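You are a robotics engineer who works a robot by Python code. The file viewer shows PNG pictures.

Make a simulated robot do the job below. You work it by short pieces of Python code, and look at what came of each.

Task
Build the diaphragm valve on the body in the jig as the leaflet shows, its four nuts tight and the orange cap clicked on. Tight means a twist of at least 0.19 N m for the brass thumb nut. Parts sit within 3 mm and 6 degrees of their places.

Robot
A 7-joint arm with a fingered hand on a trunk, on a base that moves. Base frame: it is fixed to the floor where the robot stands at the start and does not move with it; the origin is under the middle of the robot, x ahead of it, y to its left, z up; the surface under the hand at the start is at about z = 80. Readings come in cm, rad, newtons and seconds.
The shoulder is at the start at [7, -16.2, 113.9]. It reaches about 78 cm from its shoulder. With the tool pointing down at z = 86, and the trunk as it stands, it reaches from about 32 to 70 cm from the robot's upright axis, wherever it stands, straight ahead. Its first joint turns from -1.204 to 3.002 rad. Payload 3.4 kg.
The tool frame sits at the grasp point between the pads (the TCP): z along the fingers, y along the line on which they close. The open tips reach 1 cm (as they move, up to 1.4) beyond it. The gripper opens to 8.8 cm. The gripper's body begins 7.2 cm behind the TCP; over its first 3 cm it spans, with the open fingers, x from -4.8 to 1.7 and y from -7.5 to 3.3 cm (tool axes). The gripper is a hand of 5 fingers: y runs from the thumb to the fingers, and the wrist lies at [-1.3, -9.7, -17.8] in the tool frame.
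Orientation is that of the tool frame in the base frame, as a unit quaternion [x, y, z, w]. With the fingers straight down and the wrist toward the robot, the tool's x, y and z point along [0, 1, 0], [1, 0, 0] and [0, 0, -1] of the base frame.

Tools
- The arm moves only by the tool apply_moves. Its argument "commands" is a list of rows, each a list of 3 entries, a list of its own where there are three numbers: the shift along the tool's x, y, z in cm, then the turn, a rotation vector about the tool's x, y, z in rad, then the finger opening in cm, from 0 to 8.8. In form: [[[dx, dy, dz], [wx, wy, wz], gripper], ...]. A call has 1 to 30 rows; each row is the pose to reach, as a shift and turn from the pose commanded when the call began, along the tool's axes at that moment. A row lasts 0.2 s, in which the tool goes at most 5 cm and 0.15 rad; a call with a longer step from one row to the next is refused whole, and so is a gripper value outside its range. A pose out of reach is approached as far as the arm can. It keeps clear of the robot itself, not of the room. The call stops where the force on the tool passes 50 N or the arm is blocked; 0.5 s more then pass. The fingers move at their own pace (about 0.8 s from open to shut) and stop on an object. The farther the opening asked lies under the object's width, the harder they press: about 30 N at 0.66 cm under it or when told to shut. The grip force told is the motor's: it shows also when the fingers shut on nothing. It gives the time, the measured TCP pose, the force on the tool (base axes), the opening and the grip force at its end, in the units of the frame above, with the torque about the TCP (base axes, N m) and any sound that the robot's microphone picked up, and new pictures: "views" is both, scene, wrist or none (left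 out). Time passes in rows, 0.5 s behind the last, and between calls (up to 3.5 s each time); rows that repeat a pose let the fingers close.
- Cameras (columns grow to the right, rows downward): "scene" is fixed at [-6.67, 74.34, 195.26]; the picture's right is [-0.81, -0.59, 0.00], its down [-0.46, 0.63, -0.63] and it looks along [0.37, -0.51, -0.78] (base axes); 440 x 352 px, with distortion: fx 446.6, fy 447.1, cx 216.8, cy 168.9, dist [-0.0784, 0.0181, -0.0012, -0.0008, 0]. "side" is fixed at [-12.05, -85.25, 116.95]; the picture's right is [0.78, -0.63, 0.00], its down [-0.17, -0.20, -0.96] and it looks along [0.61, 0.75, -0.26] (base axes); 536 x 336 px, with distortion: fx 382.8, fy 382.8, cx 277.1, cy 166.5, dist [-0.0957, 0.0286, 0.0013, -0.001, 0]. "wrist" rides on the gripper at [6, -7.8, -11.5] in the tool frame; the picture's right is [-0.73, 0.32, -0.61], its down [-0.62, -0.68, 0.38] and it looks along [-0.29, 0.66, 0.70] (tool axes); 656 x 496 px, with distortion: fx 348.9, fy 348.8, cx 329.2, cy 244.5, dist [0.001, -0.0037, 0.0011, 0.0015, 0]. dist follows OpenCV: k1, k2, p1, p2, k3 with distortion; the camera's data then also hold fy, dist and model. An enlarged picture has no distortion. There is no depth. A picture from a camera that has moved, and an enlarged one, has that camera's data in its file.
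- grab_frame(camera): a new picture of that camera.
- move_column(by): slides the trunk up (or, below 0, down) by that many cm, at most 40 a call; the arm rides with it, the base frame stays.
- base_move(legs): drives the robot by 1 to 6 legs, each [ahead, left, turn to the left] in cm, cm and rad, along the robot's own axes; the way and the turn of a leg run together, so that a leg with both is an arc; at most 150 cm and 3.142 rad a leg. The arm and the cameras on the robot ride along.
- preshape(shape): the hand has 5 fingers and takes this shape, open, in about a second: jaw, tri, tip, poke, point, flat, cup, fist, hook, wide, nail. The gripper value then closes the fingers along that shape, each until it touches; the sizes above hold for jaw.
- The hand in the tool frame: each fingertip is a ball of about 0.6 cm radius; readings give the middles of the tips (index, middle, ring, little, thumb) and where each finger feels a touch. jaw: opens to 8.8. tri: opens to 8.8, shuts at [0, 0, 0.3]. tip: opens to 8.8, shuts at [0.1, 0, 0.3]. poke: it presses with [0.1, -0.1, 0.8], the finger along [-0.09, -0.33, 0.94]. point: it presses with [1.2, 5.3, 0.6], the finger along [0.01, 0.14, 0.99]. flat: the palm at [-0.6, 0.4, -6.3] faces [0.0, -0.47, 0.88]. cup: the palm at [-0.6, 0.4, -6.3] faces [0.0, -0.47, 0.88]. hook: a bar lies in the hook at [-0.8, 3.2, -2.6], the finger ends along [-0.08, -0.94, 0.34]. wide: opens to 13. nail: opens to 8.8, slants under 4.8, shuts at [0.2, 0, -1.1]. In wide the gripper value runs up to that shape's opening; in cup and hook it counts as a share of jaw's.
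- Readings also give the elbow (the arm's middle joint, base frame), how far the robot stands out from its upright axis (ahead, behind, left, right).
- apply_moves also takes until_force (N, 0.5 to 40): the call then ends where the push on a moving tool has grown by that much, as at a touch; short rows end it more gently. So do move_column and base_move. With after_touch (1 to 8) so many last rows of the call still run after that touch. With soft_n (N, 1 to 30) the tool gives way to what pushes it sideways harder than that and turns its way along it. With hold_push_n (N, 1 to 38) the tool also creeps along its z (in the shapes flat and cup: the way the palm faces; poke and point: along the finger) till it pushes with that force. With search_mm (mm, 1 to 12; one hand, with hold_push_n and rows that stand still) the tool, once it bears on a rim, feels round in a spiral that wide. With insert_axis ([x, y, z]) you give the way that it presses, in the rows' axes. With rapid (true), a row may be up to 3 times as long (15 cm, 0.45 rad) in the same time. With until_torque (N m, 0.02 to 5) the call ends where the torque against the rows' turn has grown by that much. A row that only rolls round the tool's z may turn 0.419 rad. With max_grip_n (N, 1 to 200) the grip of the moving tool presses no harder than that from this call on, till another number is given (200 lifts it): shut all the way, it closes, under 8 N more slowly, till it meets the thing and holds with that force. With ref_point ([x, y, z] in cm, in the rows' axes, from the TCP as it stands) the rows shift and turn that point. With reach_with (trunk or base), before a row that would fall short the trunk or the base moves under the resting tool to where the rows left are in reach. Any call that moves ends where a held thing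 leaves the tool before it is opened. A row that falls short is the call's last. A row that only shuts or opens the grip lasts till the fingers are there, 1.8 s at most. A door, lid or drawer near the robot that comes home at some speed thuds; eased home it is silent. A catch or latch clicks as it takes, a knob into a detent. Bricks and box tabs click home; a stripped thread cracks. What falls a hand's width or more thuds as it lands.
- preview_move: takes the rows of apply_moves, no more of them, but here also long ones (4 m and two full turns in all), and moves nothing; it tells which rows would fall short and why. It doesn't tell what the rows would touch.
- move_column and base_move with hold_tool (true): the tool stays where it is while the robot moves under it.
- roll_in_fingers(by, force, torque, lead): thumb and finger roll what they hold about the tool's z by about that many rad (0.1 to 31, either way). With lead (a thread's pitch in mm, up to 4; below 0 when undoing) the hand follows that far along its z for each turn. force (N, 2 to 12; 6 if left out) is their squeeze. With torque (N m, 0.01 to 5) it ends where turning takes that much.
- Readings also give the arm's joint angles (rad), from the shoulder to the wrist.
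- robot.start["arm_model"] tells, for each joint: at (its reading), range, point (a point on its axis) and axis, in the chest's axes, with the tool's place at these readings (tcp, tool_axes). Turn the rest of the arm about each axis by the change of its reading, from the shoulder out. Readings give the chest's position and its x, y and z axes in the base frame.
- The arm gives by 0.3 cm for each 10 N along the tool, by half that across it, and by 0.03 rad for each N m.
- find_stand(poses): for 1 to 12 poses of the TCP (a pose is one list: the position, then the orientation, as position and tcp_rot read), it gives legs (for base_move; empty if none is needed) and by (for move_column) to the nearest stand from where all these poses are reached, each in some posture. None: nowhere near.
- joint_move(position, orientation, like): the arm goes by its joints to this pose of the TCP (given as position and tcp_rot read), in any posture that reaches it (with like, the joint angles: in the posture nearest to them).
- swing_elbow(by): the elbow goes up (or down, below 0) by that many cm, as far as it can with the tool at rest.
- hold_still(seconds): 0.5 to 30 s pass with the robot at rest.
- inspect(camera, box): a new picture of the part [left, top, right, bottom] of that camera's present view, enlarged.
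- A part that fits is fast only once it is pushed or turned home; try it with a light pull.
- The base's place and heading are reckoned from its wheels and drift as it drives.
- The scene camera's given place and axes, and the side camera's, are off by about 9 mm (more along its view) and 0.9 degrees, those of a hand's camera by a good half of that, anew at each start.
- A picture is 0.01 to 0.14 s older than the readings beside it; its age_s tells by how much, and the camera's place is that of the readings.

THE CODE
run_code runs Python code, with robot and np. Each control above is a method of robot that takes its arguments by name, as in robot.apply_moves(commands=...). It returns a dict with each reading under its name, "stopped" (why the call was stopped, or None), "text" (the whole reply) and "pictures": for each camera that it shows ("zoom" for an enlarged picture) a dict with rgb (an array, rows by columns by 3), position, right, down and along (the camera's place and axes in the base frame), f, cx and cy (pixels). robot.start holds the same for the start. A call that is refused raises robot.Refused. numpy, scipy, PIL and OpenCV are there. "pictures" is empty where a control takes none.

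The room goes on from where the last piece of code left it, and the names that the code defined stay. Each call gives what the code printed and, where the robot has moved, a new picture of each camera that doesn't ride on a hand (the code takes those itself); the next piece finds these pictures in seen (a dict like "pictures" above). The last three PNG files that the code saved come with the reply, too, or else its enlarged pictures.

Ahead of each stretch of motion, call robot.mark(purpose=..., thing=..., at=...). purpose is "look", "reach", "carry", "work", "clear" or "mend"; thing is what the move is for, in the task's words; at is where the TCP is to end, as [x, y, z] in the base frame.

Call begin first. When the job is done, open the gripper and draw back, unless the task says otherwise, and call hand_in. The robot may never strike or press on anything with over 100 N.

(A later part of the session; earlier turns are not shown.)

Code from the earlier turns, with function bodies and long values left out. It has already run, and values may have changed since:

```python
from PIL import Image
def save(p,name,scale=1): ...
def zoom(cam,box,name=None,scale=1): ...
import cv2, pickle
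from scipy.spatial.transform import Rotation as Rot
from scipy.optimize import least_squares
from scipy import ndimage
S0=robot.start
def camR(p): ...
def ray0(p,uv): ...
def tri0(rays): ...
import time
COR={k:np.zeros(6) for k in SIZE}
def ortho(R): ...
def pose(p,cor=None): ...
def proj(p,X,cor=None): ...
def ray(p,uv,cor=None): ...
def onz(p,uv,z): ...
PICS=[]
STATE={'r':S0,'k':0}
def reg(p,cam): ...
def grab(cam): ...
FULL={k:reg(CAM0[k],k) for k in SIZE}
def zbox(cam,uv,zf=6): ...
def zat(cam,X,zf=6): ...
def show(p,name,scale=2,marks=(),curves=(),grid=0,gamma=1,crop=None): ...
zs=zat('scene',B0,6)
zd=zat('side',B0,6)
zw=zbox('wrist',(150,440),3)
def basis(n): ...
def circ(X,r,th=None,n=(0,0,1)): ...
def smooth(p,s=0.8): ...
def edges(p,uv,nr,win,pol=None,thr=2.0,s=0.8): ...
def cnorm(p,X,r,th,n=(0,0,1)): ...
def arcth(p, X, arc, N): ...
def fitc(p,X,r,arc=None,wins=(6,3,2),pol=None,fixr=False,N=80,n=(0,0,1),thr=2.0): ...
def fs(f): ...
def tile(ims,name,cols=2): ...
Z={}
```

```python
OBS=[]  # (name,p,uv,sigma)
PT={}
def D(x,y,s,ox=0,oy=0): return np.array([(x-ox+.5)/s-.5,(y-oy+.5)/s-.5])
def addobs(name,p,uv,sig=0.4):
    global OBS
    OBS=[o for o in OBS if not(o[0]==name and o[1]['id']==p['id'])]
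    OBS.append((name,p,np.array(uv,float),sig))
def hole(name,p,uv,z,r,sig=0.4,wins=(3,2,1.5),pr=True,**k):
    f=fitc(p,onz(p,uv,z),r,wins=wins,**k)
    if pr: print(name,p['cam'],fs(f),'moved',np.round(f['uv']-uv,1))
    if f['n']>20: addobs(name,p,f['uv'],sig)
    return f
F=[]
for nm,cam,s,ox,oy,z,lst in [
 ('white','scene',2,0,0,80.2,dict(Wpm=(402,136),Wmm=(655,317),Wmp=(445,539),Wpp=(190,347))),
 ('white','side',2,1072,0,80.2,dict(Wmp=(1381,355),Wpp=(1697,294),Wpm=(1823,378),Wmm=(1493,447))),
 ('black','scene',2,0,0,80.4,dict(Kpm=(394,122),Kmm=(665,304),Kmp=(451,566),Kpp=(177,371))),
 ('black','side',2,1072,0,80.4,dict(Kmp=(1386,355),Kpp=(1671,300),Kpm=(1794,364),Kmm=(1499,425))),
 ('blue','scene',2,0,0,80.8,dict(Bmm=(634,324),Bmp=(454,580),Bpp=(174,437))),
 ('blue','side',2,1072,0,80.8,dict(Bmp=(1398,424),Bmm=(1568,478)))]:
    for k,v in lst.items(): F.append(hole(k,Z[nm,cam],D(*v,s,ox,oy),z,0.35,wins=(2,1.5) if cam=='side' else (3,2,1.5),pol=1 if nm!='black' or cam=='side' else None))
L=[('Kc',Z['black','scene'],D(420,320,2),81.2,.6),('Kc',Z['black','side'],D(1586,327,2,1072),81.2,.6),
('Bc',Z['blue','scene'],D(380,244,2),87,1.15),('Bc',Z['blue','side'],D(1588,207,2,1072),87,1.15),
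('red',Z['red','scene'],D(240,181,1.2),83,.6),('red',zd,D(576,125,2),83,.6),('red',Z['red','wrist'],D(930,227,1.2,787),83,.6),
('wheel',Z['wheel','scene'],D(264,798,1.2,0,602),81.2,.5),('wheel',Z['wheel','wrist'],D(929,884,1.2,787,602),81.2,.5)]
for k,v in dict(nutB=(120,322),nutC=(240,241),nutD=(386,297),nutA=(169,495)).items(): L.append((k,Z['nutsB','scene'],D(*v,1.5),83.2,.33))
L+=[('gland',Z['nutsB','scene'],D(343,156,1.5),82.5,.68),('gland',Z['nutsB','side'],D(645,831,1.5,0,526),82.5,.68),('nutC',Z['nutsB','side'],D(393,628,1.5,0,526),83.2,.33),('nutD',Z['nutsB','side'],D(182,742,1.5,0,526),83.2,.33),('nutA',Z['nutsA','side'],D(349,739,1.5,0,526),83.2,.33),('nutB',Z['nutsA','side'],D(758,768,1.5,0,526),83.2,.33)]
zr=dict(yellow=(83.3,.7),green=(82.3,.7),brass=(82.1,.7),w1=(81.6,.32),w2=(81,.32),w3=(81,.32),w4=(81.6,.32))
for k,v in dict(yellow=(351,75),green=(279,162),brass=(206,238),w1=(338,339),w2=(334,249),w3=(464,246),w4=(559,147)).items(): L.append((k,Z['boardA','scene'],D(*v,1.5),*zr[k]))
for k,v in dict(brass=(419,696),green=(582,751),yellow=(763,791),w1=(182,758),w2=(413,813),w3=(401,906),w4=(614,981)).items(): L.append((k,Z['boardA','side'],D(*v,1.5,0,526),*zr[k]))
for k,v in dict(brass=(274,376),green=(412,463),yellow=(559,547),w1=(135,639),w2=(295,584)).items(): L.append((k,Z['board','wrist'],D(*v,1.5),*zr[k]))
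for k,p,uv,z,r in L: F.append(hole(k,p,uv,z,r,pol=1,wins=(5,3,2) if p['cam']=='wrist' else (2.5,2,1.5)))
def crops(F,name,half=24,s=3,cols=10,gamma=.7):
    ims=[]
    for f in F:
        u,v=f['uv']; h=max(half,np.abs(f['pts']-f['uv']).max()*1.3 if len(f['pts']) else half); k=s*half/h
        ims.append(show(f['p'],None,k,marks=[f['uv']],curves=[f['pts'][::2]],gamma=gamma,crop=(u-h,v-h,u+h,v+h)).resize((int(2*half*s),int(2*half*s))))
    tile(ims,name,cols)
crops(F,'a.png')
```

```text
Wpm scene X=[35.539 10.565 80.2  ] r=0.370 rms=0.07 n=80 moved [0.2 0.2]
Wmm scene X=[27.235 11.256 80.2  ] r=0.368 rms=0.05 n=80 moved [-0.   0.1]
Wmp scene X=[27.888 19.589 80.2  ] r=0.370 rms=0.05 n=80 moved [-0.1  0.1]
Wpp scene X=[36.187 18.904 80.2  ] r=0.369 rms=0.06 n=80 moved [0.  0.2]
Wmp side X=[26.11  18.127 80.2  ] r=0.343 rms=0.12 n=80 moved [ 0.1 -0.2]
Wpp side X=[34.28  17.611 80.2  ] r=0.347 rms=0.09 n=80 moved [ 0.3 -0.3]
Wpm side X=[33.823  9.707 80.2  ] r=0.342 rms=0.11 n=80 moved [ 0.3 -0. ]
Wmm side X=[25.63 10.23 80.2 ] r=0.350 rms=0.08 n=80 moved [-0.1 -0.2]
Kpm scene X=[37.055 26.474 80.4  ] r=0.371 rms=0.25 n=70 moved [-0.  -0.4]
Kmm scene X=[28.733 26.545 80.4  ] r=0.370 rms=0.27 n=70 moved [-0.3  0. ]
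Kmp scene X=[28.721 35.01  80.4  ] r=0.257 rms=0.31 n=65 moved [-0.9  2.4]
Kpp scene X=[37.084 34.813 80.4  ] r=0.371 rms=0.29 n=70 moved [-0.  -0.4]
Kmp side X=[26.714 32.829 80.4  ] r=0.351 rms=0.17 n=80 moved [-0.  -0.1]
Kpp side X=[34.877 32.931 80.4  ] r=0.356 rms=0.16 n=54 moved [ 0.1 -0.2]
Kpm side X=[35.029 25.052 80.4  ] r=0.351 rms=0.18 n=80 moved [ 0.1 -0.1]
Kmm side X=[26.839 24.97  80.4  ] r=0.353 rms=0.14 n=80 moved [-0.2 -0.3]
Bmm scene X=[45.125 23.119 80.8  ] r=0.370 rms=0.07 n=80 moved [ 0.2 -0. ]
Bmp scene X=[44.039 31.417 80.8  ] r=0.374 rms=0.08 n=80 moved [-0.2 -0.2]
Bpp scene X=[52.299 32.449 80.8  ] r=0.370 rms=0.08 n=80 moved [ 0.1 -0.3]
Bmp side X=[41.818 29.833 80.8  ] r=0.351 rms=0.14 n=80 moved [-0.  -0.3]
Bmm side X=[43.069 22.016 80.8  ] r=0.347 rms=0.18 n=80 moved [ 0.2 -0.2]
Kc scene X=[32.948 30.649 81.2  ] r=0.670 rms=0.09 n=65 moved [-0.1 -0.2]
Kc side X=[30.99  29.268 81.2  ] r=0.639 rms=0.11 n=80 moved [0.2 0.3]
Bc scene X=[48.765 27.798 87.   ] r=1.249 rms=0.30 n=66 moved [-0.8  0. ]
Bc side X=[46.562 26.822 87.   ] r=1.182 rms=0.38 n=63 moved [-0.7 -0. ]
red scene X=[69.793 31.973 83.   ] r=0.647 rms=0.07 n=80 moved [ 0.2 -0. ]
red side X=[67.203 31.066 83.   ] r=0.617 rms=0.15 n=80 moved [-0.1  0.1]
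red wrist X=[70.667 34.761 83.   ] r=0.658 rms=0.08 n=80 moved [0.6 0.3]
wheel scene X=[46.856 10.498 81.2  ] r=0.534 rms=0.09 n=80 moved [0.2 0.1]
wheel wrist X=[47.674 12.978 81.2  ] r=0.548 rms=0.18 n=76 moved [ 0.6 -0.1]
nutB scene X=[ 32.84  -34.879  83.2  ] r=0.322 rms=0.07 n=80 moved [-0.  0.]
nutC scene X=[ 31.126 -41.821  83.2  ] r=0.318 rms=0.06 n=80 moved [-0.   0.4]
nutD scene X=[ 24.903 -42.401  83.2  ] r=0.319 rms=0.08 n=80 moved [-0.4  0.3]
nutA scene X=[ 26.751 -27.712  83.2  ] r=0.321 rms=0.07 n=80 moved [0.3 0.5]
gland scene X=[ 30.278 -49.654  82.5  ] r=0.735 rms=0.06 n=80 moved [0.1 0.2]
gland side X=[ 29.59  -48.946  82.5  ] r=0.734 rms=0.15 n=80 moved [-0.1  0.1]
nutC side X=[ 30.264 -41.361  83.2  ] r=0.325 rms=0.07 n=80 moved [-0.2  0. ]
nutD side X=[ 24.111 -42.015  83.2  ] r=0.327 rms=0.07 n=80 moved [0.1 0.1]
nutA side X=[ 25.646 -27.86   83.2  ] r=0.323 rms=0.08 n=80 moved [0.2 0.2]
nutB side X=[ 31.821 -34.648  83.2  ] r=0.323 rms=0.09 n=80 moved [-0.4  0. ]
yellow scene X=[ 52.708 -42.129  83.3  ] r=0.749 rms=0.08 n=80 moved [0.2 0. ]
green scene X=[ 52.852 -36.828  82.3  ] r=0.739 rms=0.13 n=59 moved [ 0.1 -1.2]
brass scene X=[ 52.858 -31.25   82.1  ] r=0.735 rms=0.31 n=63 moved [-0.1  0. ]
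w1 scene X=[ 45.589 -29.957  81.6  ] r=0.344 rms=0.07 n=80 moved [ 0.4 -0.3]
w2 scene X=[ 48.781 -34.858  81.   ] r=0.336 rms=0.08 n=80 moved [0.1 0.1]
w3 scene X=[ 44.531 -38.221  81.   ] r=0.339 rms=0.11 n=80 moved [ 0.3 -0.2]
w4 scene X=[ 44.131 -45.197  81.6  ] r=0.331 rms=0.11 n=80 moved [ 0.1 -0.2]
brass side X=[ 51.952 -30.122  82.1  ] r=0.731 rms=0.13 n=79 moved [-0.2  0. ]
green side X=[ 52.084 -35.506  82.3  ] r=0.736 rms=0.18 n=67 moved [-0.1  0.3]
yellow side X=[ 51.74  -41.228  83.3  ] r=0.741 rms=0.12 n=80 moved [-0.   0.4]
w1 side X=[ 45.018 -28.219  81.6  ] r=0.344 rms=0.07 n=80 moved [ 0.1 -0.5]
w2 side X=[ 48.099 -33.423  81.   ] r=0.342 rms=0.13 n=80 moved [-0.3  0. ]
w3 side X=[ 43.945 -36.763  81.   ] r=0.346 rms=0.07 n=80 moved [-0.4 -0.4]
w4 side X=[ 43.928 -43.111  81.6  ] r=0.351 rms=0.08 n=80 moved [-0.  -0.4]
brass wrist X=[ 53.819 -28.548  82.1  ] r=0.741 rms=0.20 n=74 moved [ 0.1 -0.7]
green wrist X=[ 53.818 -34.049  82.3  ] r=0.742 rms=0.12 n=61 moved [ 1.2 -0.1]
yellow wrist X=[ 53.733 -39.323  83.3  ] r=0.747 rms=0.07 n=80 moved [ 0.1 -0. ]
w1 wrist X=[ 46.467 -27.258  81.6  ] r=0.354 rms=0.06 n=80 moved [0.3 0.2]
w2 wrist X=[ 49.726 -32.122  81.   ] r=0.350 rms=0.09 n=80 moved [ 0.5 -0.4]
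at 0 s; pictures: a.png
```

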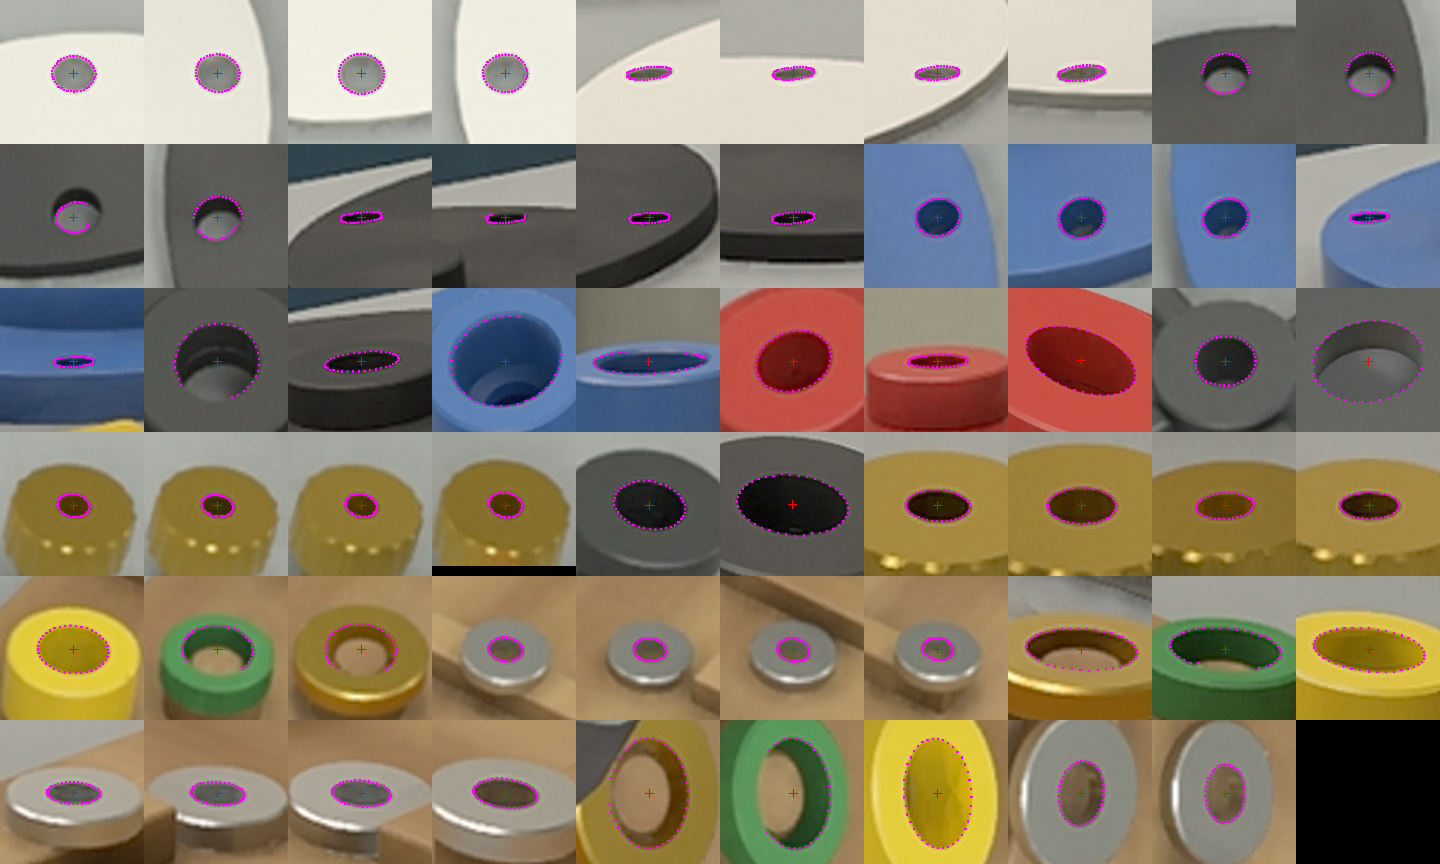

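```python
ST={}; BS={0:np.zeros(3)}; STATE['b']=0
for p in PICS: p['b']=0
def reg(p,cam):
    p=dict(p); p['cam']=cam; p['R0']=ortho(camR(p)); p['o0']=np.array(p['position'],float); p['id']=len(PICS); p['k']=STATE['k']; p['b']=STATE['b']; PICS.append(p); return p
def Rz(a): return np.array([[np.cos(a),-np.sin(a),0],[np.sin(a),np.cos(a),0],[0,0,1.]])
def rv(v): return cv2.Rodrigues(np.asarray(v,float))[0]
PIV=np.array([40,0,0.])
def b2w(o,R,b):
    s=BS[b]; Q=Rz(s[2]); return Q@(o-PIV)+PIV+np.array([s[0],s[1],0]),Q@R
def w2b(o,R,b):
    s=BS[b]; Q=Rz(-s[2]); return Q@(o-PIV-np.array([s[0],s[1],0]))+PIV,Q@R
def pose(p,cor=None):
    c=COR[p['cam']]; o,R=p['o0'],p['R0']
    if p['cam']=='wrist':
        o,R=b2w(o,R,p['b'])
        s=ST.get(p['k'])
        if s is not None: o=o+s[3:]; R=rv(s[:3])@R
    return o+R@c[3:], R@rv(c[:3])
addobs('Kmp',Z['black','scene'],D(451,566,2)+[-.1,-.2],.6)
for k,v in dict(Spm=(682,22),Smm=(1002,188),Smp=(790,425),Spp=(462,248)).items(): addobs(k,zs,D(*v,2.4),1.)
for k,v in dict(Smp=(179,154),Spp=(507,96),Spm=(731,159),Smm=(392,225)).items(): addobs(k,zd,D(*v,2),1.)
for k,v in dict(Spp=(531,300),Spm=(910,517)).items(): addobs(k,zw,D(*v,1.6),1.)
CON=[]
def samez(*n,s=0.005): CON.append((n,lambda P,n=n,s=s:[(P[a][2]-P[n[0]][2])/s for a in n[1:]]))
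def square(pre,s=0.005):
    n=[pre+k for k in ('pp','mp','mm','pm')]
    def f(P):
        a,b,c,d=[P[k] for k in n]; u=(a-c)[:2]; v=(b-d)[:2]
        return list((a+c-b-d)[:2]/s)+[(v[0]+u[1])/s,(v[1]-u[0])/s]
    CON.append((tuple(n),f)); samez(*n)
for q in 'WKS': square(q)
samez('nutA','nutB','nutC','nutD'); samez('w2','w3',s=.01); samez('w1','w4',s=.02); samez('Bmm','Bmp','Bpp')
side=lambda P,a,b: np.linalg.norm(P[a]-P[b])
CON.append((('Wpp','Wmm','Kpp','Kmm','Spp','Smm','Bpp','Bmm'),lambda P:[(side(P,q+'pp',q+'mm')-side(P,'Wpp','Wmm'))/.01 for q in 'KSB']))
SIG={'scene':np.array([.011]*3+[.6,.6,1.]),'side':np.array([.011]*3+[.6,.6,1.]),'wrist':np.array([.007]*3+[.35,.35,.5])}
STSIG=np.array([.002]*3+[.06]*3)
from scipy.sparse import lil_matrix
def BA(pr=True,extra=None):
    names=sorted({o[0] for o in OBS})
    for n in names:
        if n not in PT:
            rs=[ray(o[1],o[2]) for o in OBS if o[0]==n]
            PT[n]=tri0(rs)[0] if len({(o[1]['cam'],o[1]['k'] if o[1]['cam']=='wrist' else 0) for o in OBS if o[0]==n})>1 else rs[0][0]+rs[0][1]*(81-rs[0][0][2])/rs[0][1][2]
    ks=sorted({o[1]['k'] for o in OBS if o[1]['cam']=='wrist'}); bs=sorted({o[1]['b'] for o in OBS if o[1]['cam']=='wrist'}-{0})
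    for k in ks: ST.setdefault(k,np.zeros(6))
    var=[(COR,c) for c in COR]+[(ST,k) for k in ks]+[(BS,b) for b in bs]+[(PT,n) for n in names]
    byp={}
    for o in OBS: byp.setdefault(o[1]['id'],[]).append(o)
    blocks=[]
    for pid,os_ in byp.items():
        p=os_[0][1]; nm=[o[0] for o in os_]; uv=np.array([o[2] for o in os_]); sg=np.array([o[3] for o in os_])[:,None]
        dep=[(id(COR),p['cam'])]+([(id(ST),p['k']),(id(BS),p['b'])] if p['cam']=='wrist' else [])+[(id(PT),n) for n in nm]
        blocks.append((dep,lambda p=p,nm=nm,uv=uv,sg=sg:((proj(p,np.array([PT[n] for n in nm]))-uv)/sg).ravel(),True))
    for c in COR: blocks.append(([(id(COR),c)],lambda c=c:COR[c]/SIG[c],False))
    for k in ks: blocks.append(([(id(ST),k)],lambda k=k:ST[k]/STSIG,False))
    for b in bs: blocks.append(([(id(BS),b)],lambda b=b:BS[b]/np.array([1,1,.02]),False))
    for n,f in CON:
        if all(a in names for a in n): blocks.append(([(id(PT),a) for a in n],lambda f=f:np.array(f(PT),float),False))
    for n in names: blocks.append(([(id(PT),n)],lambda n=n,x=PT[n].copy():(PT[n]-x)/30,False))
    for b in (extra or [])+XTRA: blocks.append(b)
    off={};i=0
    for d,k in var: off[id(d),k]=(i,d,k); i+=len(d[k])
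    N=i
    for it in range(8):
        H=np.zeros((N,N));g=np.zeros(N);cost=0
        for dep,f,rob in blocks:
            r0=f(); w=1/np.sqrt(1+(r0/3)**2) if rob and it>1 else np.ones_like(r0); J=[];ix=[]
            for key in dict.fromkeys(dep):
                if key not in off: continue
                i,d,k=off[key]
                for j in range(len(d[k])):
                    d[k][j]+=1e-5; J.append((f()-r0)/1e-5*w); d[k][j]-=1e-5; ix.append(i+j)
            if not ix: continue
            J=np.array(J); H[np.ix_(ix,ix)]+=J@J.T; g[ix]+=J@(r0*w); cost+=((r0*w)**2).sum()
        dx=-np.linalg.solve(H,g)
        for key,(i,d,k) in off.items(): d[k]+=dx[i:i+len(d[k])]
        if np.abs(dx).max()<2e-4 and it>2: break
    Cv=np.linalg.inv(H); global SD; SD={k:np.sqrt(np.diag(Cv)[i:i+len(d[k])]) for (i,d,k) in off.values() if d is not BS}
    if pr:
        print('cost',round(cost,1),'nobs',2*len(OBS))
        for c in COR: print(c,COR[c]*[1e3,1e3,1e3,1,1,1],'+-',SD[c]*[1e3,1e3,1e3,1,1,1])
        for b in bs: print('base',b,BS[b])
        for o in OBS:
            e=proj(o[1],PT[o[0]])-o[2]
            if np.abs(e/o[3]).max()>3: print(' big',o[0],o[1]['cam'],o[1]['k'],e)
XTRA=[]
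BA()
for n in sorted(PT): print(n,PT[n],SD[n])
print(side(PT,'Wpp','Wmm'))
```

```text
cost 16.4 nobs 138
scene [-8.247 -8.657 -2.405 -0.541 -0.109 -1.147] +- [1.453 2.551 3.074 0.42  0.338 0.752]
side [ 7.05   1.61   9.618  0.296 -0.115  1.373] +- [1.176 3.645 1.437 0.449 0.4   0.645]
wrist [ 1.174  2.033  0.594 -0.004  0.402 -0.092] +- [3.241 3.064 3.191 0.286 0.294 0.367]
Bc [49.199 30.006 87.268] [0.381 0.374 0.416]
Bmm [45.651 25.288 80.866] [0.371 0.358 0.441]
Bmp [44.542 33.573 80.866] [0.379 0.38  0.441]
Bpp [52.819 34.672 80.866] [0.401 0.394 0.441]
Kc [33.365 32.762 81.382] [0.363 0.367 0.439]
Kmm [29.183 28.589 80.467] [0.356 0.352 0.442]
Kmp [29.186 36.938 80.467] [0.368 0.38  0.442]
Kpm [37.532 28.586 80.467] [0.361 0.357 0.442]
Kpp [37.535 36.935 80.467] [0.373 0.385 0.442]
Smm [ 35.176 -10.443  94.461] [0.332 0.322 0.387]
Smp [35.185 -2.092 94.46 ] [0.331 0.313 0.387]
Spm [ 43.527 -10.452  94.461] [0.342 0.331 0.387]
Spp [43.536 -2.101 94.461] [0.342 0.322 0.387]
Wmm [27.78  13.276 80.185] [0.341 0.316 0.442]
Wmp [28.402 21.602 80.185] [0.348 0.332 0.442]
Wpm [36.107 12.654 80.185] [0.344 0.322 0.442]
Wpp [36.728 20.981 80.185] [0.352 0.337 0.442]
brass [ 53.565 -28.795  82.092] [0.381 0.394 0.436]
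gland [ 31.176 -47.486  82.191] [0.373 0.442 0.434]
green [ 53.565 -34.301  82.293] [0.387 0.413 0.435]
nutA [ 27.553 -25.753  82.901] [0.344 0.355 0.43 ]
nutB [ 33.687 -32.826  82.901] [0.353 0.384 0.43 ]
nutC [ 31.993 -39.724  82.901] [0.361 0.409 0.43 ]
nutD [ 25.767 -40.35   82.901] [0.361 0.407 0.43 ]
red [70.303 34.344 83.175] [0.458 0.421 0.436]
w1 [ 46.157 -27.291  81.897] [0.364 0.378 0.436]
w2 [ 49.447 -32.286  81.093] [0.376 0.4   0.44 ]
w3 [ 45.224 -35.652  81.093] [0.37  0.406 0.439]
w4 [ 44.751 -42.342  81.894] [0.378 0.432 0.436]
wheel [47.43  12.69  81.238] [0.366 0.335 0.441]
yellow [ 53.563 -39.806  83.044] [0.393 0.434 0.433]
11.808474640570662
at 0 s; pictures: none, as the robot has not moved
```

```python
def fitzr(ps,xy,z,r,arc=None,wins=(4,2,1.5),pol=None,N=60,free='zr',thr=2.0):
    q=np.array([xy[0],xy[1],z,r],float); idx=[{'x':0,'y':1,'z':2,'r':3}[c] for c in free]
    if not isinstance(ps,list): ps=[ps]
    for win in wins:
        E=[]
        for p in ps:
            th=arcth(p,q[:3],arc,N); uv,nr=cnorm(p,q[:3],q[3],th); e,ok,b=edges(p,uv,nr,win,pol,thr); E.append((p,th[ok],e[ok],nr[ok]))
        def f(x):
            w=q.copy(); w[idx]=x
            return np.concatenate([((proj(p,circ(w[:3],w[3],th))-e)*nr).sum(1) for p,th,e,nr in E if len(th)])
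        s=least_squares(f,q[idx],loss='cauchy',f_scale=0.4,x_scale=.05); q[idx]=s.x
    res=f(s.x); return q,float(np.median(np.abs(res))),len(res)
def rz(p,xy,uv):
    # a silhouette point of a body of revolution -> (r,z)
    o,v=ray(p,uv); t=((np.array(xy[:2])-o[:2])@v[:2])/(v[:2]@v[:2]); X=o+t*v; return np.array([np.linalg.norm(X[:2]-xy[:2]),X[2]])
def nearz(p,xy,uv,r):
    o,v=ray(p,uv); t=(((np.array(xy[:2])-o[:2])@v[:2])/np.linalg.norm(v[:2])-r)/np.linalg.norm(v[:2]); return (o+t*v)[2]
def cen(q): return np.mean([PT[q+k] for k in ('pp','mp','mm','pm')],0)
W0=cen('W');K0=cen('K');SC=cen('S');print(W0,K0,SC)
print('white top',fitzr([Z['white','scene'],Z['white','side']],W0,80.19,6.75,pol=-1))
print('pin',rz(Z['white','side'],W0,D(1570,275,2,1072)),rz(Z['white','side'],W0,D(1619,275,2,1072)),rz(Z['white','side'],W0,D(1594,267,2,1072)),rz(Z['white','scene'],W0,D(425,277,2)))
print('boss',fitzr([Z['black','side']],K0,81.38,1.45,arc='near',pol=-1),fitzr([Z['black','scene']],K0,81.38,1.45,arc='far',pol=-1))
print('stud base',[rz(zd,PT[k],D(*v,2)) for k,v in dict(Smp=(186,319),Smm=(398,403),Spm=(734,330),Spp=(512,254)).items()], 'stud r',rz(zd,PT['Smm'],D(382,320,2)),rz(zd,PT['Smm'],D(410,320,2)))
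print('flange',rz(zd,SC,D(140,350,2)),rz(zd,SC,D(777,340,2)))
print('red',rz(zd,PT['red'],D(528,130,2)),rz(zd,PT['red'],D(625,130,2)),rz(zd,PT['red'],D(493,170,2)),nearz(zd,PT['red'],D(577,171,2),1.55),nearz(zd,PT['red'],D(577,214,2),2.6),nearz(zd,PT['red'],D(577,243,2),2.6))
p=Z['blue','side'];print('blue',[rz(p,PT['Bc'],D(*v,2,1072)) for v in [(1519,212),(1659,205),(1520,290),(1665,288),(1483,320),(1467,350),(1467,435),(1366,445)]])
p=Z['nutsB','side'];print('nut',[rz(p,PT['nutD'],D(*v,1.5,0,526)) for v in [(119,750),(246,750),(143,860),(223,860)]],nearz(p,PT['nutD'],D(182,829,1.5,0,526),1.1),nearz(p,PT['nutD'],D(182,899,1.5,0,526),.7))
print('gland',[rz(p,PT['gland'],D(*v,1.5,0,526)) for v in [(549,835),(741,845),(580,930),(706,935)]],nearz(p,PT['gland'],D(645,926,1.5,0,526),1.7),nearz(p,PT['gland'],D(643,971,1.5,0,526),1.15))
p=Z['boardA','side']
for k,pts_,bt,r in (('brass',[(366,700),(471,700)],(418,735),1.35),('green',[(534,755),(629,755)],(581,797),1.1),('yellow',[(703,795)],(762,871),1.35),('w1',[(148,762),(217,762)],(183,784),.8),('w3',[(363,910)],(401,935),.8),('w4',[(575,985),(655,985)],(614,1011),.8)):
    print(k,[rz(p,PT[k],D(*v,1.5,0,526)) for v in pts_],nearz(p,PT[k],D(*bt,1.5,0,526),r))
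Z['sp','side']=zat('side',[53.6,-46.5,86.5],6)
show(Z['sp','side'],'a.png',2.5,grid=50)
```

```text
[32.254 17.128 80.185] [33.359 32.762 80.467] [39.356 -6.272 94.461]
white top (array([32.254, 17.128, 80.185,  6.74 ]), 0.08375088483743362, 119)
pin [ 0.544 82.638] [ 0.629 82.523] [ 0.045 82.788] [ 0.004 82.83 ]
boss (array([33.359, 32.762, 81.286,  1.425]), 0.10463606257157823, 60) (array([33.359, 32.762, 81.347,  1.429]), 0.11634546938851151, 60)
stud base [array([ 0.031, 90.789]), array([ 0.021, 90.815]), array([ 0.013, 90.782]), array([ 0.019, 90.772])] stud r [ 0.27  92.548] [ 0.283 92.524]
flange [ 6.699 90.63 ] [ 6.735 90.307]
red [ 1.563 83.061] [ 1.589 82.971] [ 2.742 81.762] 82.01389772968571 80.84670847498893 79.88295340235885
blue [array([ 1.911, 87.233]), array([ 2.065, 87.222]), array([ 2.025, 84.923]), array([ 2.104, 84.74 ]), array([ 3.125, 84.104]), array([ 3.633, 83.244]), array([ 3.796, 80.697]), array([ 6.661, 80.65 ])]
nut [array([ 1.23 , 82.746]), array([ 1.241, 82.741]), array([ 0.782, 80.319]), array([ 0.789, 80.316])] 81.68145100617923 79.89737402599829
gland [array([ 1.792, 81.972]), array([ 1.788, 82.103]), array([ 1.158, 79.968]), array([ 1.21 , 80.103])] 81.2723314030406 79.95641613041015
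brass [array([ 1.396, 81.9  ]), array([ 1.386, 82.077])] 81.53397740301791
green [array([ 1.194, 82.097]), array([ 1.181, 82.307])] 81.51440035588803
yellow [array([ 1.404, 82.805])] 81.57037746856662
w1 [array([ 0.881, 81.738]), array([ 0.898, 81.801])] 81.50214676193207
w3 [array([ 0.879, 80.914])] 80.71522904177945
w4 [array([ 0.839, 81.693]), array([ 0.891, 81.89 ])] 81.55734398989853
at 0 s; pictures: a.png
```

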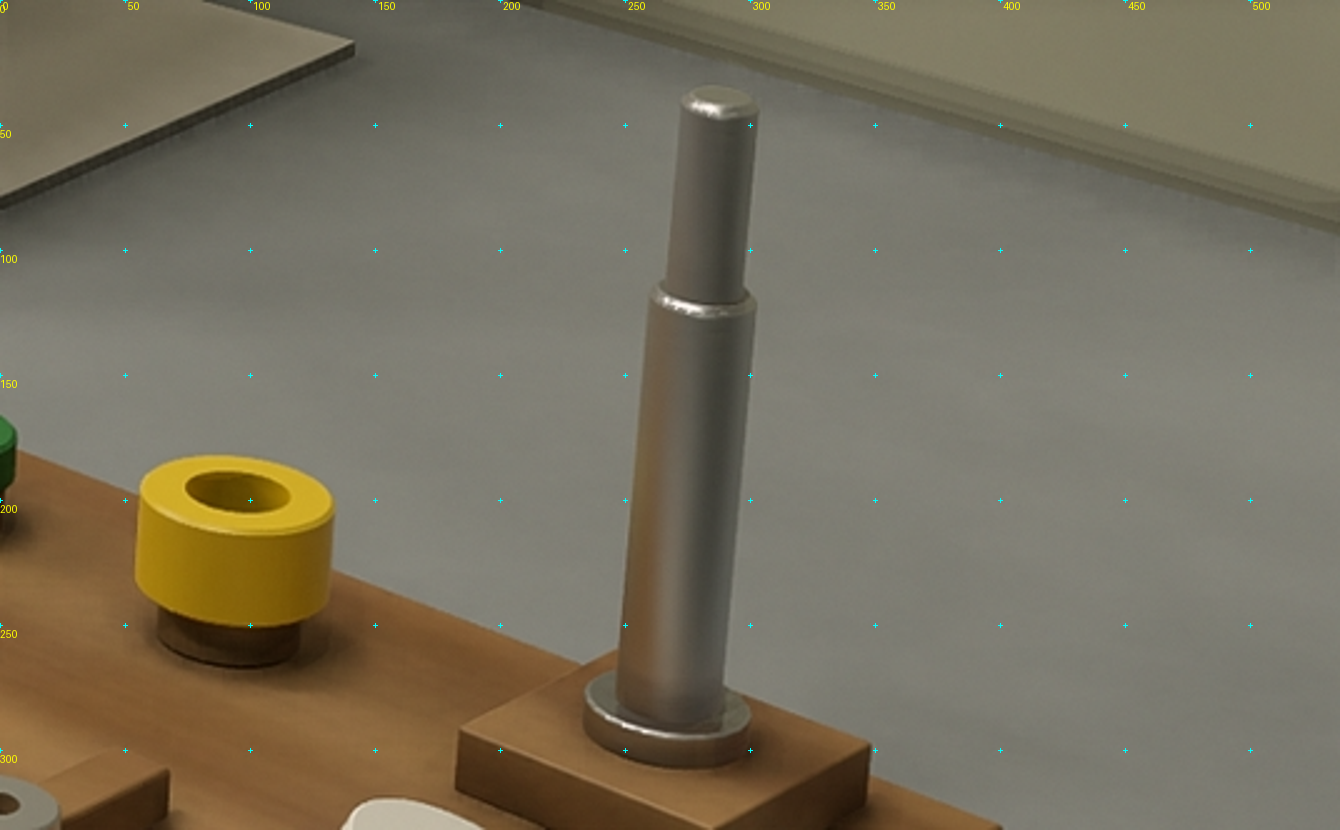

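```python
RD=np.array([[0,1,0],[1,0,0],[0,0,-1.]]).T
def Ry(psi): return Rz(np.radians(psi))@RD
def quat(R): return Rot.from_matrix(R).as_quat().tolist()
CMD={'p':np.array(S0['position'],float),'R':Rot.from_quat(S0['tcp_rot']).as_matrix()}
def row(p,R,g,c=None):
    c=c or CMD
    return [(c['R'].T@(np.asarray(p,float)-c['p'])).tolist(),Rot.from_matrix(c['R'].T@R).as_rotvec().tolist(),float(g)]
r=robot.preview_move(commands=[row([32.25,17.13,95],Ry(30),3),row([32.25,17.13,81.7],Ry(30),3)]); print(r)
r=robot.find_stand(poses=[[32.25,17.13,81.7]+quat(Ry(30)),[39.36,-6.27,92.5]+quat(Ry(30))]); print(r)
r=robot.find_stand(poses=[[70.3,34.3,82.5]+quat(Ry(40))]); print(r)
r=robot.find_stand(poses=[[70.3,34.3,82.5]+quat(Ry(40)),[39.36,-6.27,95]+quat(Ry(0)),[53.6,-46.5,88]+quat(Ry(-40))]); print(r)
```

```text
{'stopped': None, 'text': 'every row is in reach\nfingertips at the last pose, as now bent (base frame): [[36.1, 20.1, 81.4], [36.9, 18.9, 81.3], [37.6, 17.7, 81.6], [38.0, 16.5, 83.2], [27.8, 14.7, 81.5]]', 'every row is in reach': '', 'fingertips at the last pose, as now bent (base frame)': [[36.1, 20.1, 81.4], [36.9, 18.9, 81.3], [37.6, 17.7, 81.6], [38.0, 16.5, 83.2], [27.8, 14.7, 81.5]], 'pictures': {}}
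{'stopped': None, 'text': 'legs: []\nby: 0.0', 'legs': [], 'by': 0.0, 'pictures': {}}
{'stopped': None, 'text': 'legs: [[15.0, 7.5, 0.0], [0.0, 0.0, 0.524]]\nby: -10.0', 'legs': [[15.0, 7.5, 0.0], [0.0, 0.0, 0.524]], 'by': -10.0, 'pictures': {}}
{'stopped': None, 'text': 'legs: [[7.5, 0.0, 0.0], [0.0, 0.0, 1.571]]\nby: -20.0', 'legs': [[7.5, 0.0, 0.0], [0.0, 0.0, 1.571]], 'by': -20.0, 'pictures': {}}
at 0 s; pictures: scene, side
```

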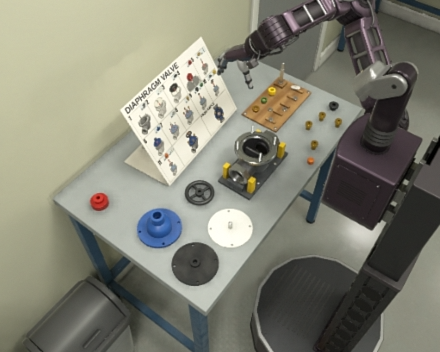

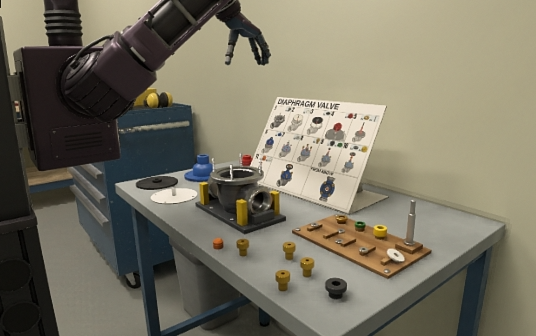

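```python
AM=S0['arm_model']; Q0=np.array(AM['at']); AP=np.array(AM['point']); AA=np.array(AM['axis']); AA/=np.linalg.norm(AA,axis=1)[:,None]; RNG=np.array(AM['range'])
T0p=np.array(AM['tcp']); T0R=ortho(np.array(AM['tool_axes']).T)
def fk(q):
    R=np.eye(3);t=np.zeros(3);J=[]
    for i in range(7):
        J.append((R@AP[i]+t,R@AA[i])); Q=rv(AA[i]*(q[i]-Q0[i])); t=t+R@(AP[i]-Q@AP[i]); R=R@Q
    return R@T0p+t,R@T0R,J
def ik(p,R,q,chest=(0,0,113.87),head=0,w=0.3):
    p=Rz(-head)@(np.array(p,float)-chest);R=Rz(-head)@R; q0=np.array(q,float)
    mid=RNG.mean(1);hw=(RNG[:,1]-RNG[:,0])/2
    def f(q):
        a,b,_=fk(q); return np.r_[(a-p)*10,Rot.from_matrix(b@R.T).as_rotvec()*200,w*((q-mid)/hw)**4,0.02*(q-q0)]
    s=least_squares(f,np.clip(q0,RNG[:,0]+1e-3,RNG[:,1]-1e-3),bounds=(RNG[:,0],RNG[:,1]))
    a,b,J=fk(s.x); return s.x,np.linalg.norm(a-p),np.min(np.minimum(s.x-RNG[:,0],RNG[:,1]-s.x)),Rz(head)@J[3][0]+chest
TG=dict(white=[32.25,17.13,81.7],black=[33.36,32.76,81.3],blue=[49.2,30,86],wheel=[47.4,12.7,81.3],bodyL=[39.36,-6.27,92.3],bodyH=[39.36,-6.27,110],spindle=[53.6,-46.5,88],brass=[53.6,-28.8,82],w3=[45.2,-35.6,81.8],nutA=[27.5,-25.7,82.4],nutD=[25.8,-40.3,82.4],cap=[25.2,-19.8,81],gland=[31.2,-47.5,82])
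for k,X in TG.items():
    out=[]
    for psi in (-90,-60,-30,0,30,60,90,120):
        r=robot.preview_move(commands=[row(np.array(X)+[0,0,10],Ry(psi),3),row(X,Ry(psi),3)])
        q,e,m,el=ik(X,Ry(psi),Q0)
        out.append('%d:%s(%.2f%s)'%(psi,'ok' if 'every row' in r['text'] else 'NO',m,'' if e<.05 else '!'))
    print(k,' '.join(out))
```

```text
white -90:NO(0.00!) -60:NO(0.00!) -30:NO(0.00!) 0:ok(0.00!) 30:ok(0.18) 60:ok(0.32) 90:ok(0.45) 120:NO(0.04)
black -90:NO(0.00!) -60:NO(0.00!) -30:NO(0.00!) 0:NO(0.00!) 30:NO(0.00!) 60:ok(0.02) 90:ok(0.00) 120:NO(0.00!)
blue -90:NO(0.00!) -60:NO(0.00!) -30:NO(0.00!) 0:NO(0.00!) 30:NO(0.00!) 60:ok(0.03) 90:NO(0.00!) 120:NO(0.00!)
wheel -90:NO(0.00!) -60:NO(0.00!) -30:ok(0.09) 0:ok(0.25) 30:ok(0.43) 60:ok(0.54) 90:NO(0.00) 120:NO(0.00!)
bodyL -90:ok(0.12) -60:ok(0.15) -30:ok(0.15) 0:ok(0.04) 30:ok(0.07) 60:ok(0.22) 90:NO(0.00!) 120:NO(0.00!)
bodyH -90:NO(0.00) -60:NO(0.12) -30:ok(0.19) 0:ok(0.18) 30:ok(0.20) 60:ok(0.12) 90:NO(0.00!) 120:NO(0.00!)
spindle -90:ok(0.11) -60:ok(0.26) -30:ok(0.53) 0:NO(0.00!) 30:NO(0.00!) 60:NO(0.00!) 90:NO(0.00!) 120:NO(0.00!)
brass -90:ok(0.10) -60:ok(0.17) -30:ok(0.32) 0:ok(0.56) 30:NO(0.00!) 60:NO(0.00!) 90:NO(0.00!) 120:NO(0.00!)
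w3 -90:NO(0.06) -60:ok(0.10) -30:ok(0.31) 0:ok(0.56) 30:NO(0.00!) 60:NO(0.00!) 90:NO(0.00!) 120:NO(0.00!)
nutA -90:NO(0.00!) -60:NO(0.00!) -30:NO(0.00!) 0:NO(0.00!) 30:NO(0.04) 60:NO(0.21) 90:NO(0.00!) 120:NO(0.00!)
nutD -90:NO(0.13) -60:NO(0.04) -30:NO(0.09) 0:NO(0.28) 30:NO(0.40) 60:NO(0.25) 90:NO(0.03) 120:NO(0.00!)
cap -90:NO(0.00!) -60:NO(0.00!) -30:NO(0.00!) 0:NO(0.00!) 30:NO(0.00!) 60:NO(0.04) 90:NO(0.00!) 120:NO(0.00!)
gland -90:NO(0.37) -60:NO(0.25) -30:NO(0.27) 0:NO(0.61) 30:NO(0.48) 60:NO(0.23) 90:NO(0.02) 120:NO(0.00!)
at 0 s; pictures: scene, side
```

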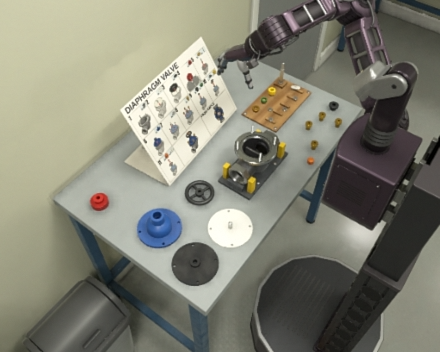

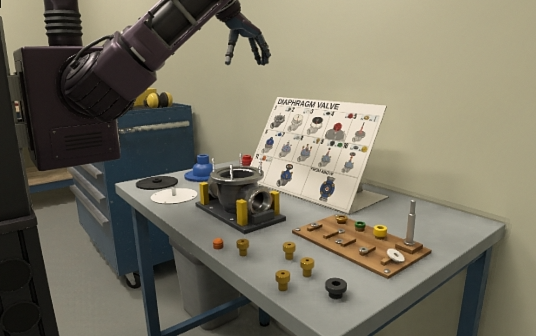

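```python
for k,psi in (('nutD',0),('gland',0),('nutA',30),('cap',60),('cap',0)):
    X=TG[k]; r=robot.preview_move(commands=[row([45,-30,100],Ry(psi),3),row(np.array(X)+[0,0,8],Ry(psi),3),row(X,Ry(psi),3)]); print(k,psi,r['text'].split('fingertips')[0])
def fsd(lst):
    r=robot.find_stand(poses=[list(TG[k])+quat(Ry(psi)) for k,psi in lst]); print(lst,r['text'].replace('\n',' '))
TG['red']=[70.3,34.3,82.6]
fsd([('cap',0)]);fsd([('cap',30)]);fsd([('cap',60)]);fsd([('cap',-30)]);fsd([('nutA',0)]);fsd([('nutA',30)])
fsd([('cap',30),('nutA',30),('nutD',0),('bodyL',30),('spindle',-30),('wheel',45)])
fsd([('cap',30),('nutA',30),('nutD',0),('bodyL',30),('spindle',-30),('blue',60)])
fsd([('white',30),('black',45),('red',40),('bodyL',0)])
```

```text
nutD 0 every row is in reach

gland 0 would fall short: row 2, 3 (row 2: joint 7 at its end (1 is at the shoulder); short by 3.0 cm and 0.0 rad; another posture of the arm reaches the last pose; with reach_with the robot looks for a place from which the rows are in reach)

nutA 30 would fall short: row 1, 2, 3 (row 1: joint 7 at its end (1 is at the shoulder); short by 2.1 cm and 0.035 rad; another posture of the arm reaches the last pose; with reach_with the robot looks for a place from which the rows are in reach)

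cap 60 would fall short: row 1, 2, 3 (row 1: joint 7 at its end (1 is at the shoulder); short by 11.5 cm and 0.349 rad; another posture of the arm reaches the last pose; with reach_with the robot looks for a place from which the rows are in reach)

cap 0 would fall short: row 2, 3 (row 2: joint 4 at its end (1 is at the shoulder); short by 15.5 cm and 0.0 rad; the last pose is in reach with the trunk moved by 10.0 cm; with reach_with the robot looks for a place from which the rows are in reach)

[('cap', 0)] legs: [] by: 10.0
[('cap', 30)] legs: [] by: 10.0
[('cap', 60)] legs: [] by: 0.0
[('cap', -30)] legs: [] by: 10.0
[('nutA', 0)] legs: [] by: 10.0
[('nutA', 30)] legs: [] by: 0.0
[('cap', 30), ('nutA', 30), ('nutD', 0), ('bodyL', 30), ('spindle', -30), ('wheel', 45)] legs: [[7.5, -7.5, 0.0]] by: 10.0
[('cap', 30), ('nutA', 30), ('nutD', 0), ('bodyL', 30), ('spindle', -30), ('blue', 60)] legs: [[0.0, 7.5, 0.0]] by: 0.0
[('white', 30), ('black', 45), ('red', 40), ('bodyL', 0)] legs: [[0.0, 22.5, 0.0], [0.0, 0.0, 1.047]] by: 10.0
at 0 s; pictures: scene, side
```

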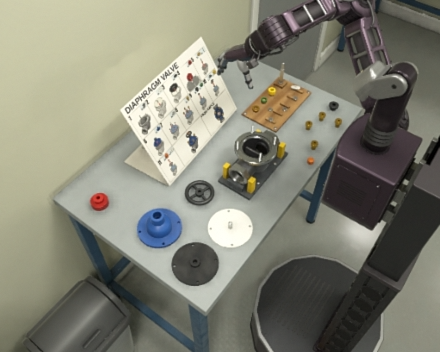

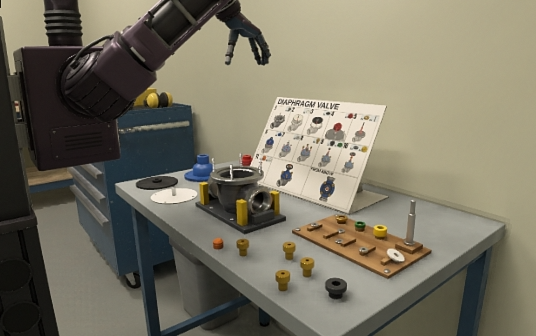

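```python
SH=np.array([6.93,-16.03])
t0=time.time()
for dz in (-32,-18):
  print('dz',dz)
  for beta in (-50,-25,0,25,50):
    out=[]
    for rho in (28,35,45,55,62):
        X=np.r_[SH+rho*np.array([np.cos(np.radians(beta)),np.sin(np.radians(beta))]),113.87+dz]
        res=[]
        for d in (-60,-40,-20,0,20,40):
            q,e,m,el=ik(X,Ry(beta+d),Q0); res.append('%2d'%(min(m,.99)*100) if e<.05 else ' -')
        out.append('r%d:'%rho+' '.join(res))
    print('b%3d'%beta,' | '.join(out))
print(time.time()-t0)
```

```text
dz -32
b-50 r28: -  5  0  -  0 12 | r35: - 29 23  9 12 35 | r45: 0  2 24 34 42 69 | r55:13 23 41 64 45  - | r62: - 39 57 60  -  -
b-25 r28: -  -  -  -  - 12 | r35: -  0  1 14 25 37 | r45: 9 11 21 35 51 14 | r55:16 25 40 60 41  - | r62: - 38 55 58  -  -
b  0 r28: 0  -  -  -  3 12 | r35: 0  1  8 14 27 37 | r45:13 18 24 35 52 18 | r55:18 28 41 59 41  - | r62: - 37 54 57  -  -
b 25 r28: 4  0  -  -  3 12 | r35:10  9 14 14 27 37 | r45:17 22 28 35 52 26 | r55:16 27 41 58 41  - | r62: - 16 30 38  -  -
b 50 r28: -  -  -  -  3 12 | r35: -  3 11 14 27 37 | r45: -  6 23 35 48 29 | r55: -  0 11 20 22  - | r62: -  -  -  -  -  -
dz -18
b-50 r28: -  -  -  -  -  - | r35:20 15  8  7 12 23 | r45:25 33 44 49 53  4 | r55: -  0  6 61 33  - | r62: 3 14 26 41  -  -
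b-25 r28: -  -  -  -  -  - | r35: -  -  -  0 12 23 | r45: -  2  7 19 37  3 | r55: 5 13 22 36 30  - | r62: 6 20 33 46  -  -
b  0 r28: -  -  -  -  -  - | r35: 3  7  8  7 12 23 | r45: 8 18 23 32 47  4 | r55:13 22 31 43 31  - | r62: 7 23 36 49  -  -
b 25 r28: -  -  -  -  -  - | r35:25 15  8  7 12 23 | r45:22 28 33 41 54  4 | r55:15 27 37 49 32  - | r62: 2 22 36 45  -  -
b 50 r28: -  -  -  -  -  - | r35: 8 15  8  7 12 23 | r45: 0 12 26 41 49  4 | r55: -  0 12 22 27  - | r62: -  -  -  2  -  -
54.637261152267456
at 0 s; pictures: none, as the robot has not moved
```

```python
LOG=[]
def after(r,pr=True):
    STATE['k']+=1; STATE['r']=r; LOG.append((STATE['k'],CMD['p'].copy(),CMD['R'].copy(),{k:v for k,v in r.items() if k!='pictures'}))
    if pr:
        Rm=Rot.from_quat(r['tcp_rot']).as_matrix()
        print('t',r.get('time'),'stop',r['stopped'],'pos',r['position'],'dcmd',np.array(r['position'])-CMD['p'],'drot(mrad)',np.round(Rot.from_matrix(Rm@CMD['R'].T).as_rotvec()*1e3,1),'F',r['wrist_force'],'M',r['moment'],'g',r['grip_width'],r['grasp_force'])
        known={'stopped','text','time','position','tcp_rot','wrist_force','moment','grip_width','grasp_force','shape','fingertips','joint angles','elbow','trunk travel left (down, up)','robot x, y, heading','stands out','chest position','chest axes','pictures'}
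        ex={k:v for k,v in r.items() if k not in known}
        print('  q',r['joint angles'],'tips',r['fingertips'],ex if ex else '')
    return r
robot.mark(purpose='reach',thing='white diaphragm',at=[32.25,17.13,81.8])
r=after(robot.preshape(shape='tri')); print(r['text'])
FULL['wrist']=grab('wrist'); print(FULL['wrist']['position'])
save(FULL['wrist'],'a.png')
tile([show(zat('side',[45,-3,122],4),None,1.5),show(zat('scene',[45,-3,122],4),None,1.5)],'b.png')
```

```text
t 0.9 stop None pos [45.67, -2.47, 118.01] dcmd [ 0.02 -0.04 -0.03] drot(mrad) [0.  2.8 0. ] F [0.1, 0.0, -0.5] M [-0.03, -0.02, 0.0] g 8.61 0.0
  q [2.375, 0.492, -1.772, 1.885, -1.475, 1.408, -1.77] tips [[0.66, 4.89, 0.18], [-0.64, 4.97, 0.3], [-2.09, -0.7, -4.17], [-3.06, -0.71, -4.7], [0.06, -4.98, 0.14]] 
time: 0.9
position: [45.67, -2.47, 118.01]
tcp_rot: [0.707, 0.707, 0.0, -0.001]
wrist_force: [0.1, 0.0, -0.5]
moment: [-0.03, -0.02, 0.0]
grip_width: 8.61
grasp_force: 0.0
shape: tri
fingertips: [[0.66, 4.89, 0.18], [-0.64, 4.97, 0.3], [-2.09, -0.7, -4.17], [-3.06, -0.71, -4.7], [0.06, -4.98, 0.14]]
joint angles: [2.375, 0.492, -1.772, 1.885, -1.475, 1.408, -1.77]
elbow: [27.12, -28.4, 134.1]
trunk travel left (down, up): [-62.5, 31.5]
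robot x, y, heading: [0.03, -0.33, -0.004]
stands out: [52.0, 26.1, 26.1, 34.7]
chest position: [0.13, -0.1, 113.87]
chest axes: [[1.0, 0.0, -0.0006], [0.0, 1.0, 0.0012], [0.0006, -0.0012, 1.0]]
[ 37.78   3.48 129.36]
at 1 s; pictures: scene, side, a.png, b.png
```

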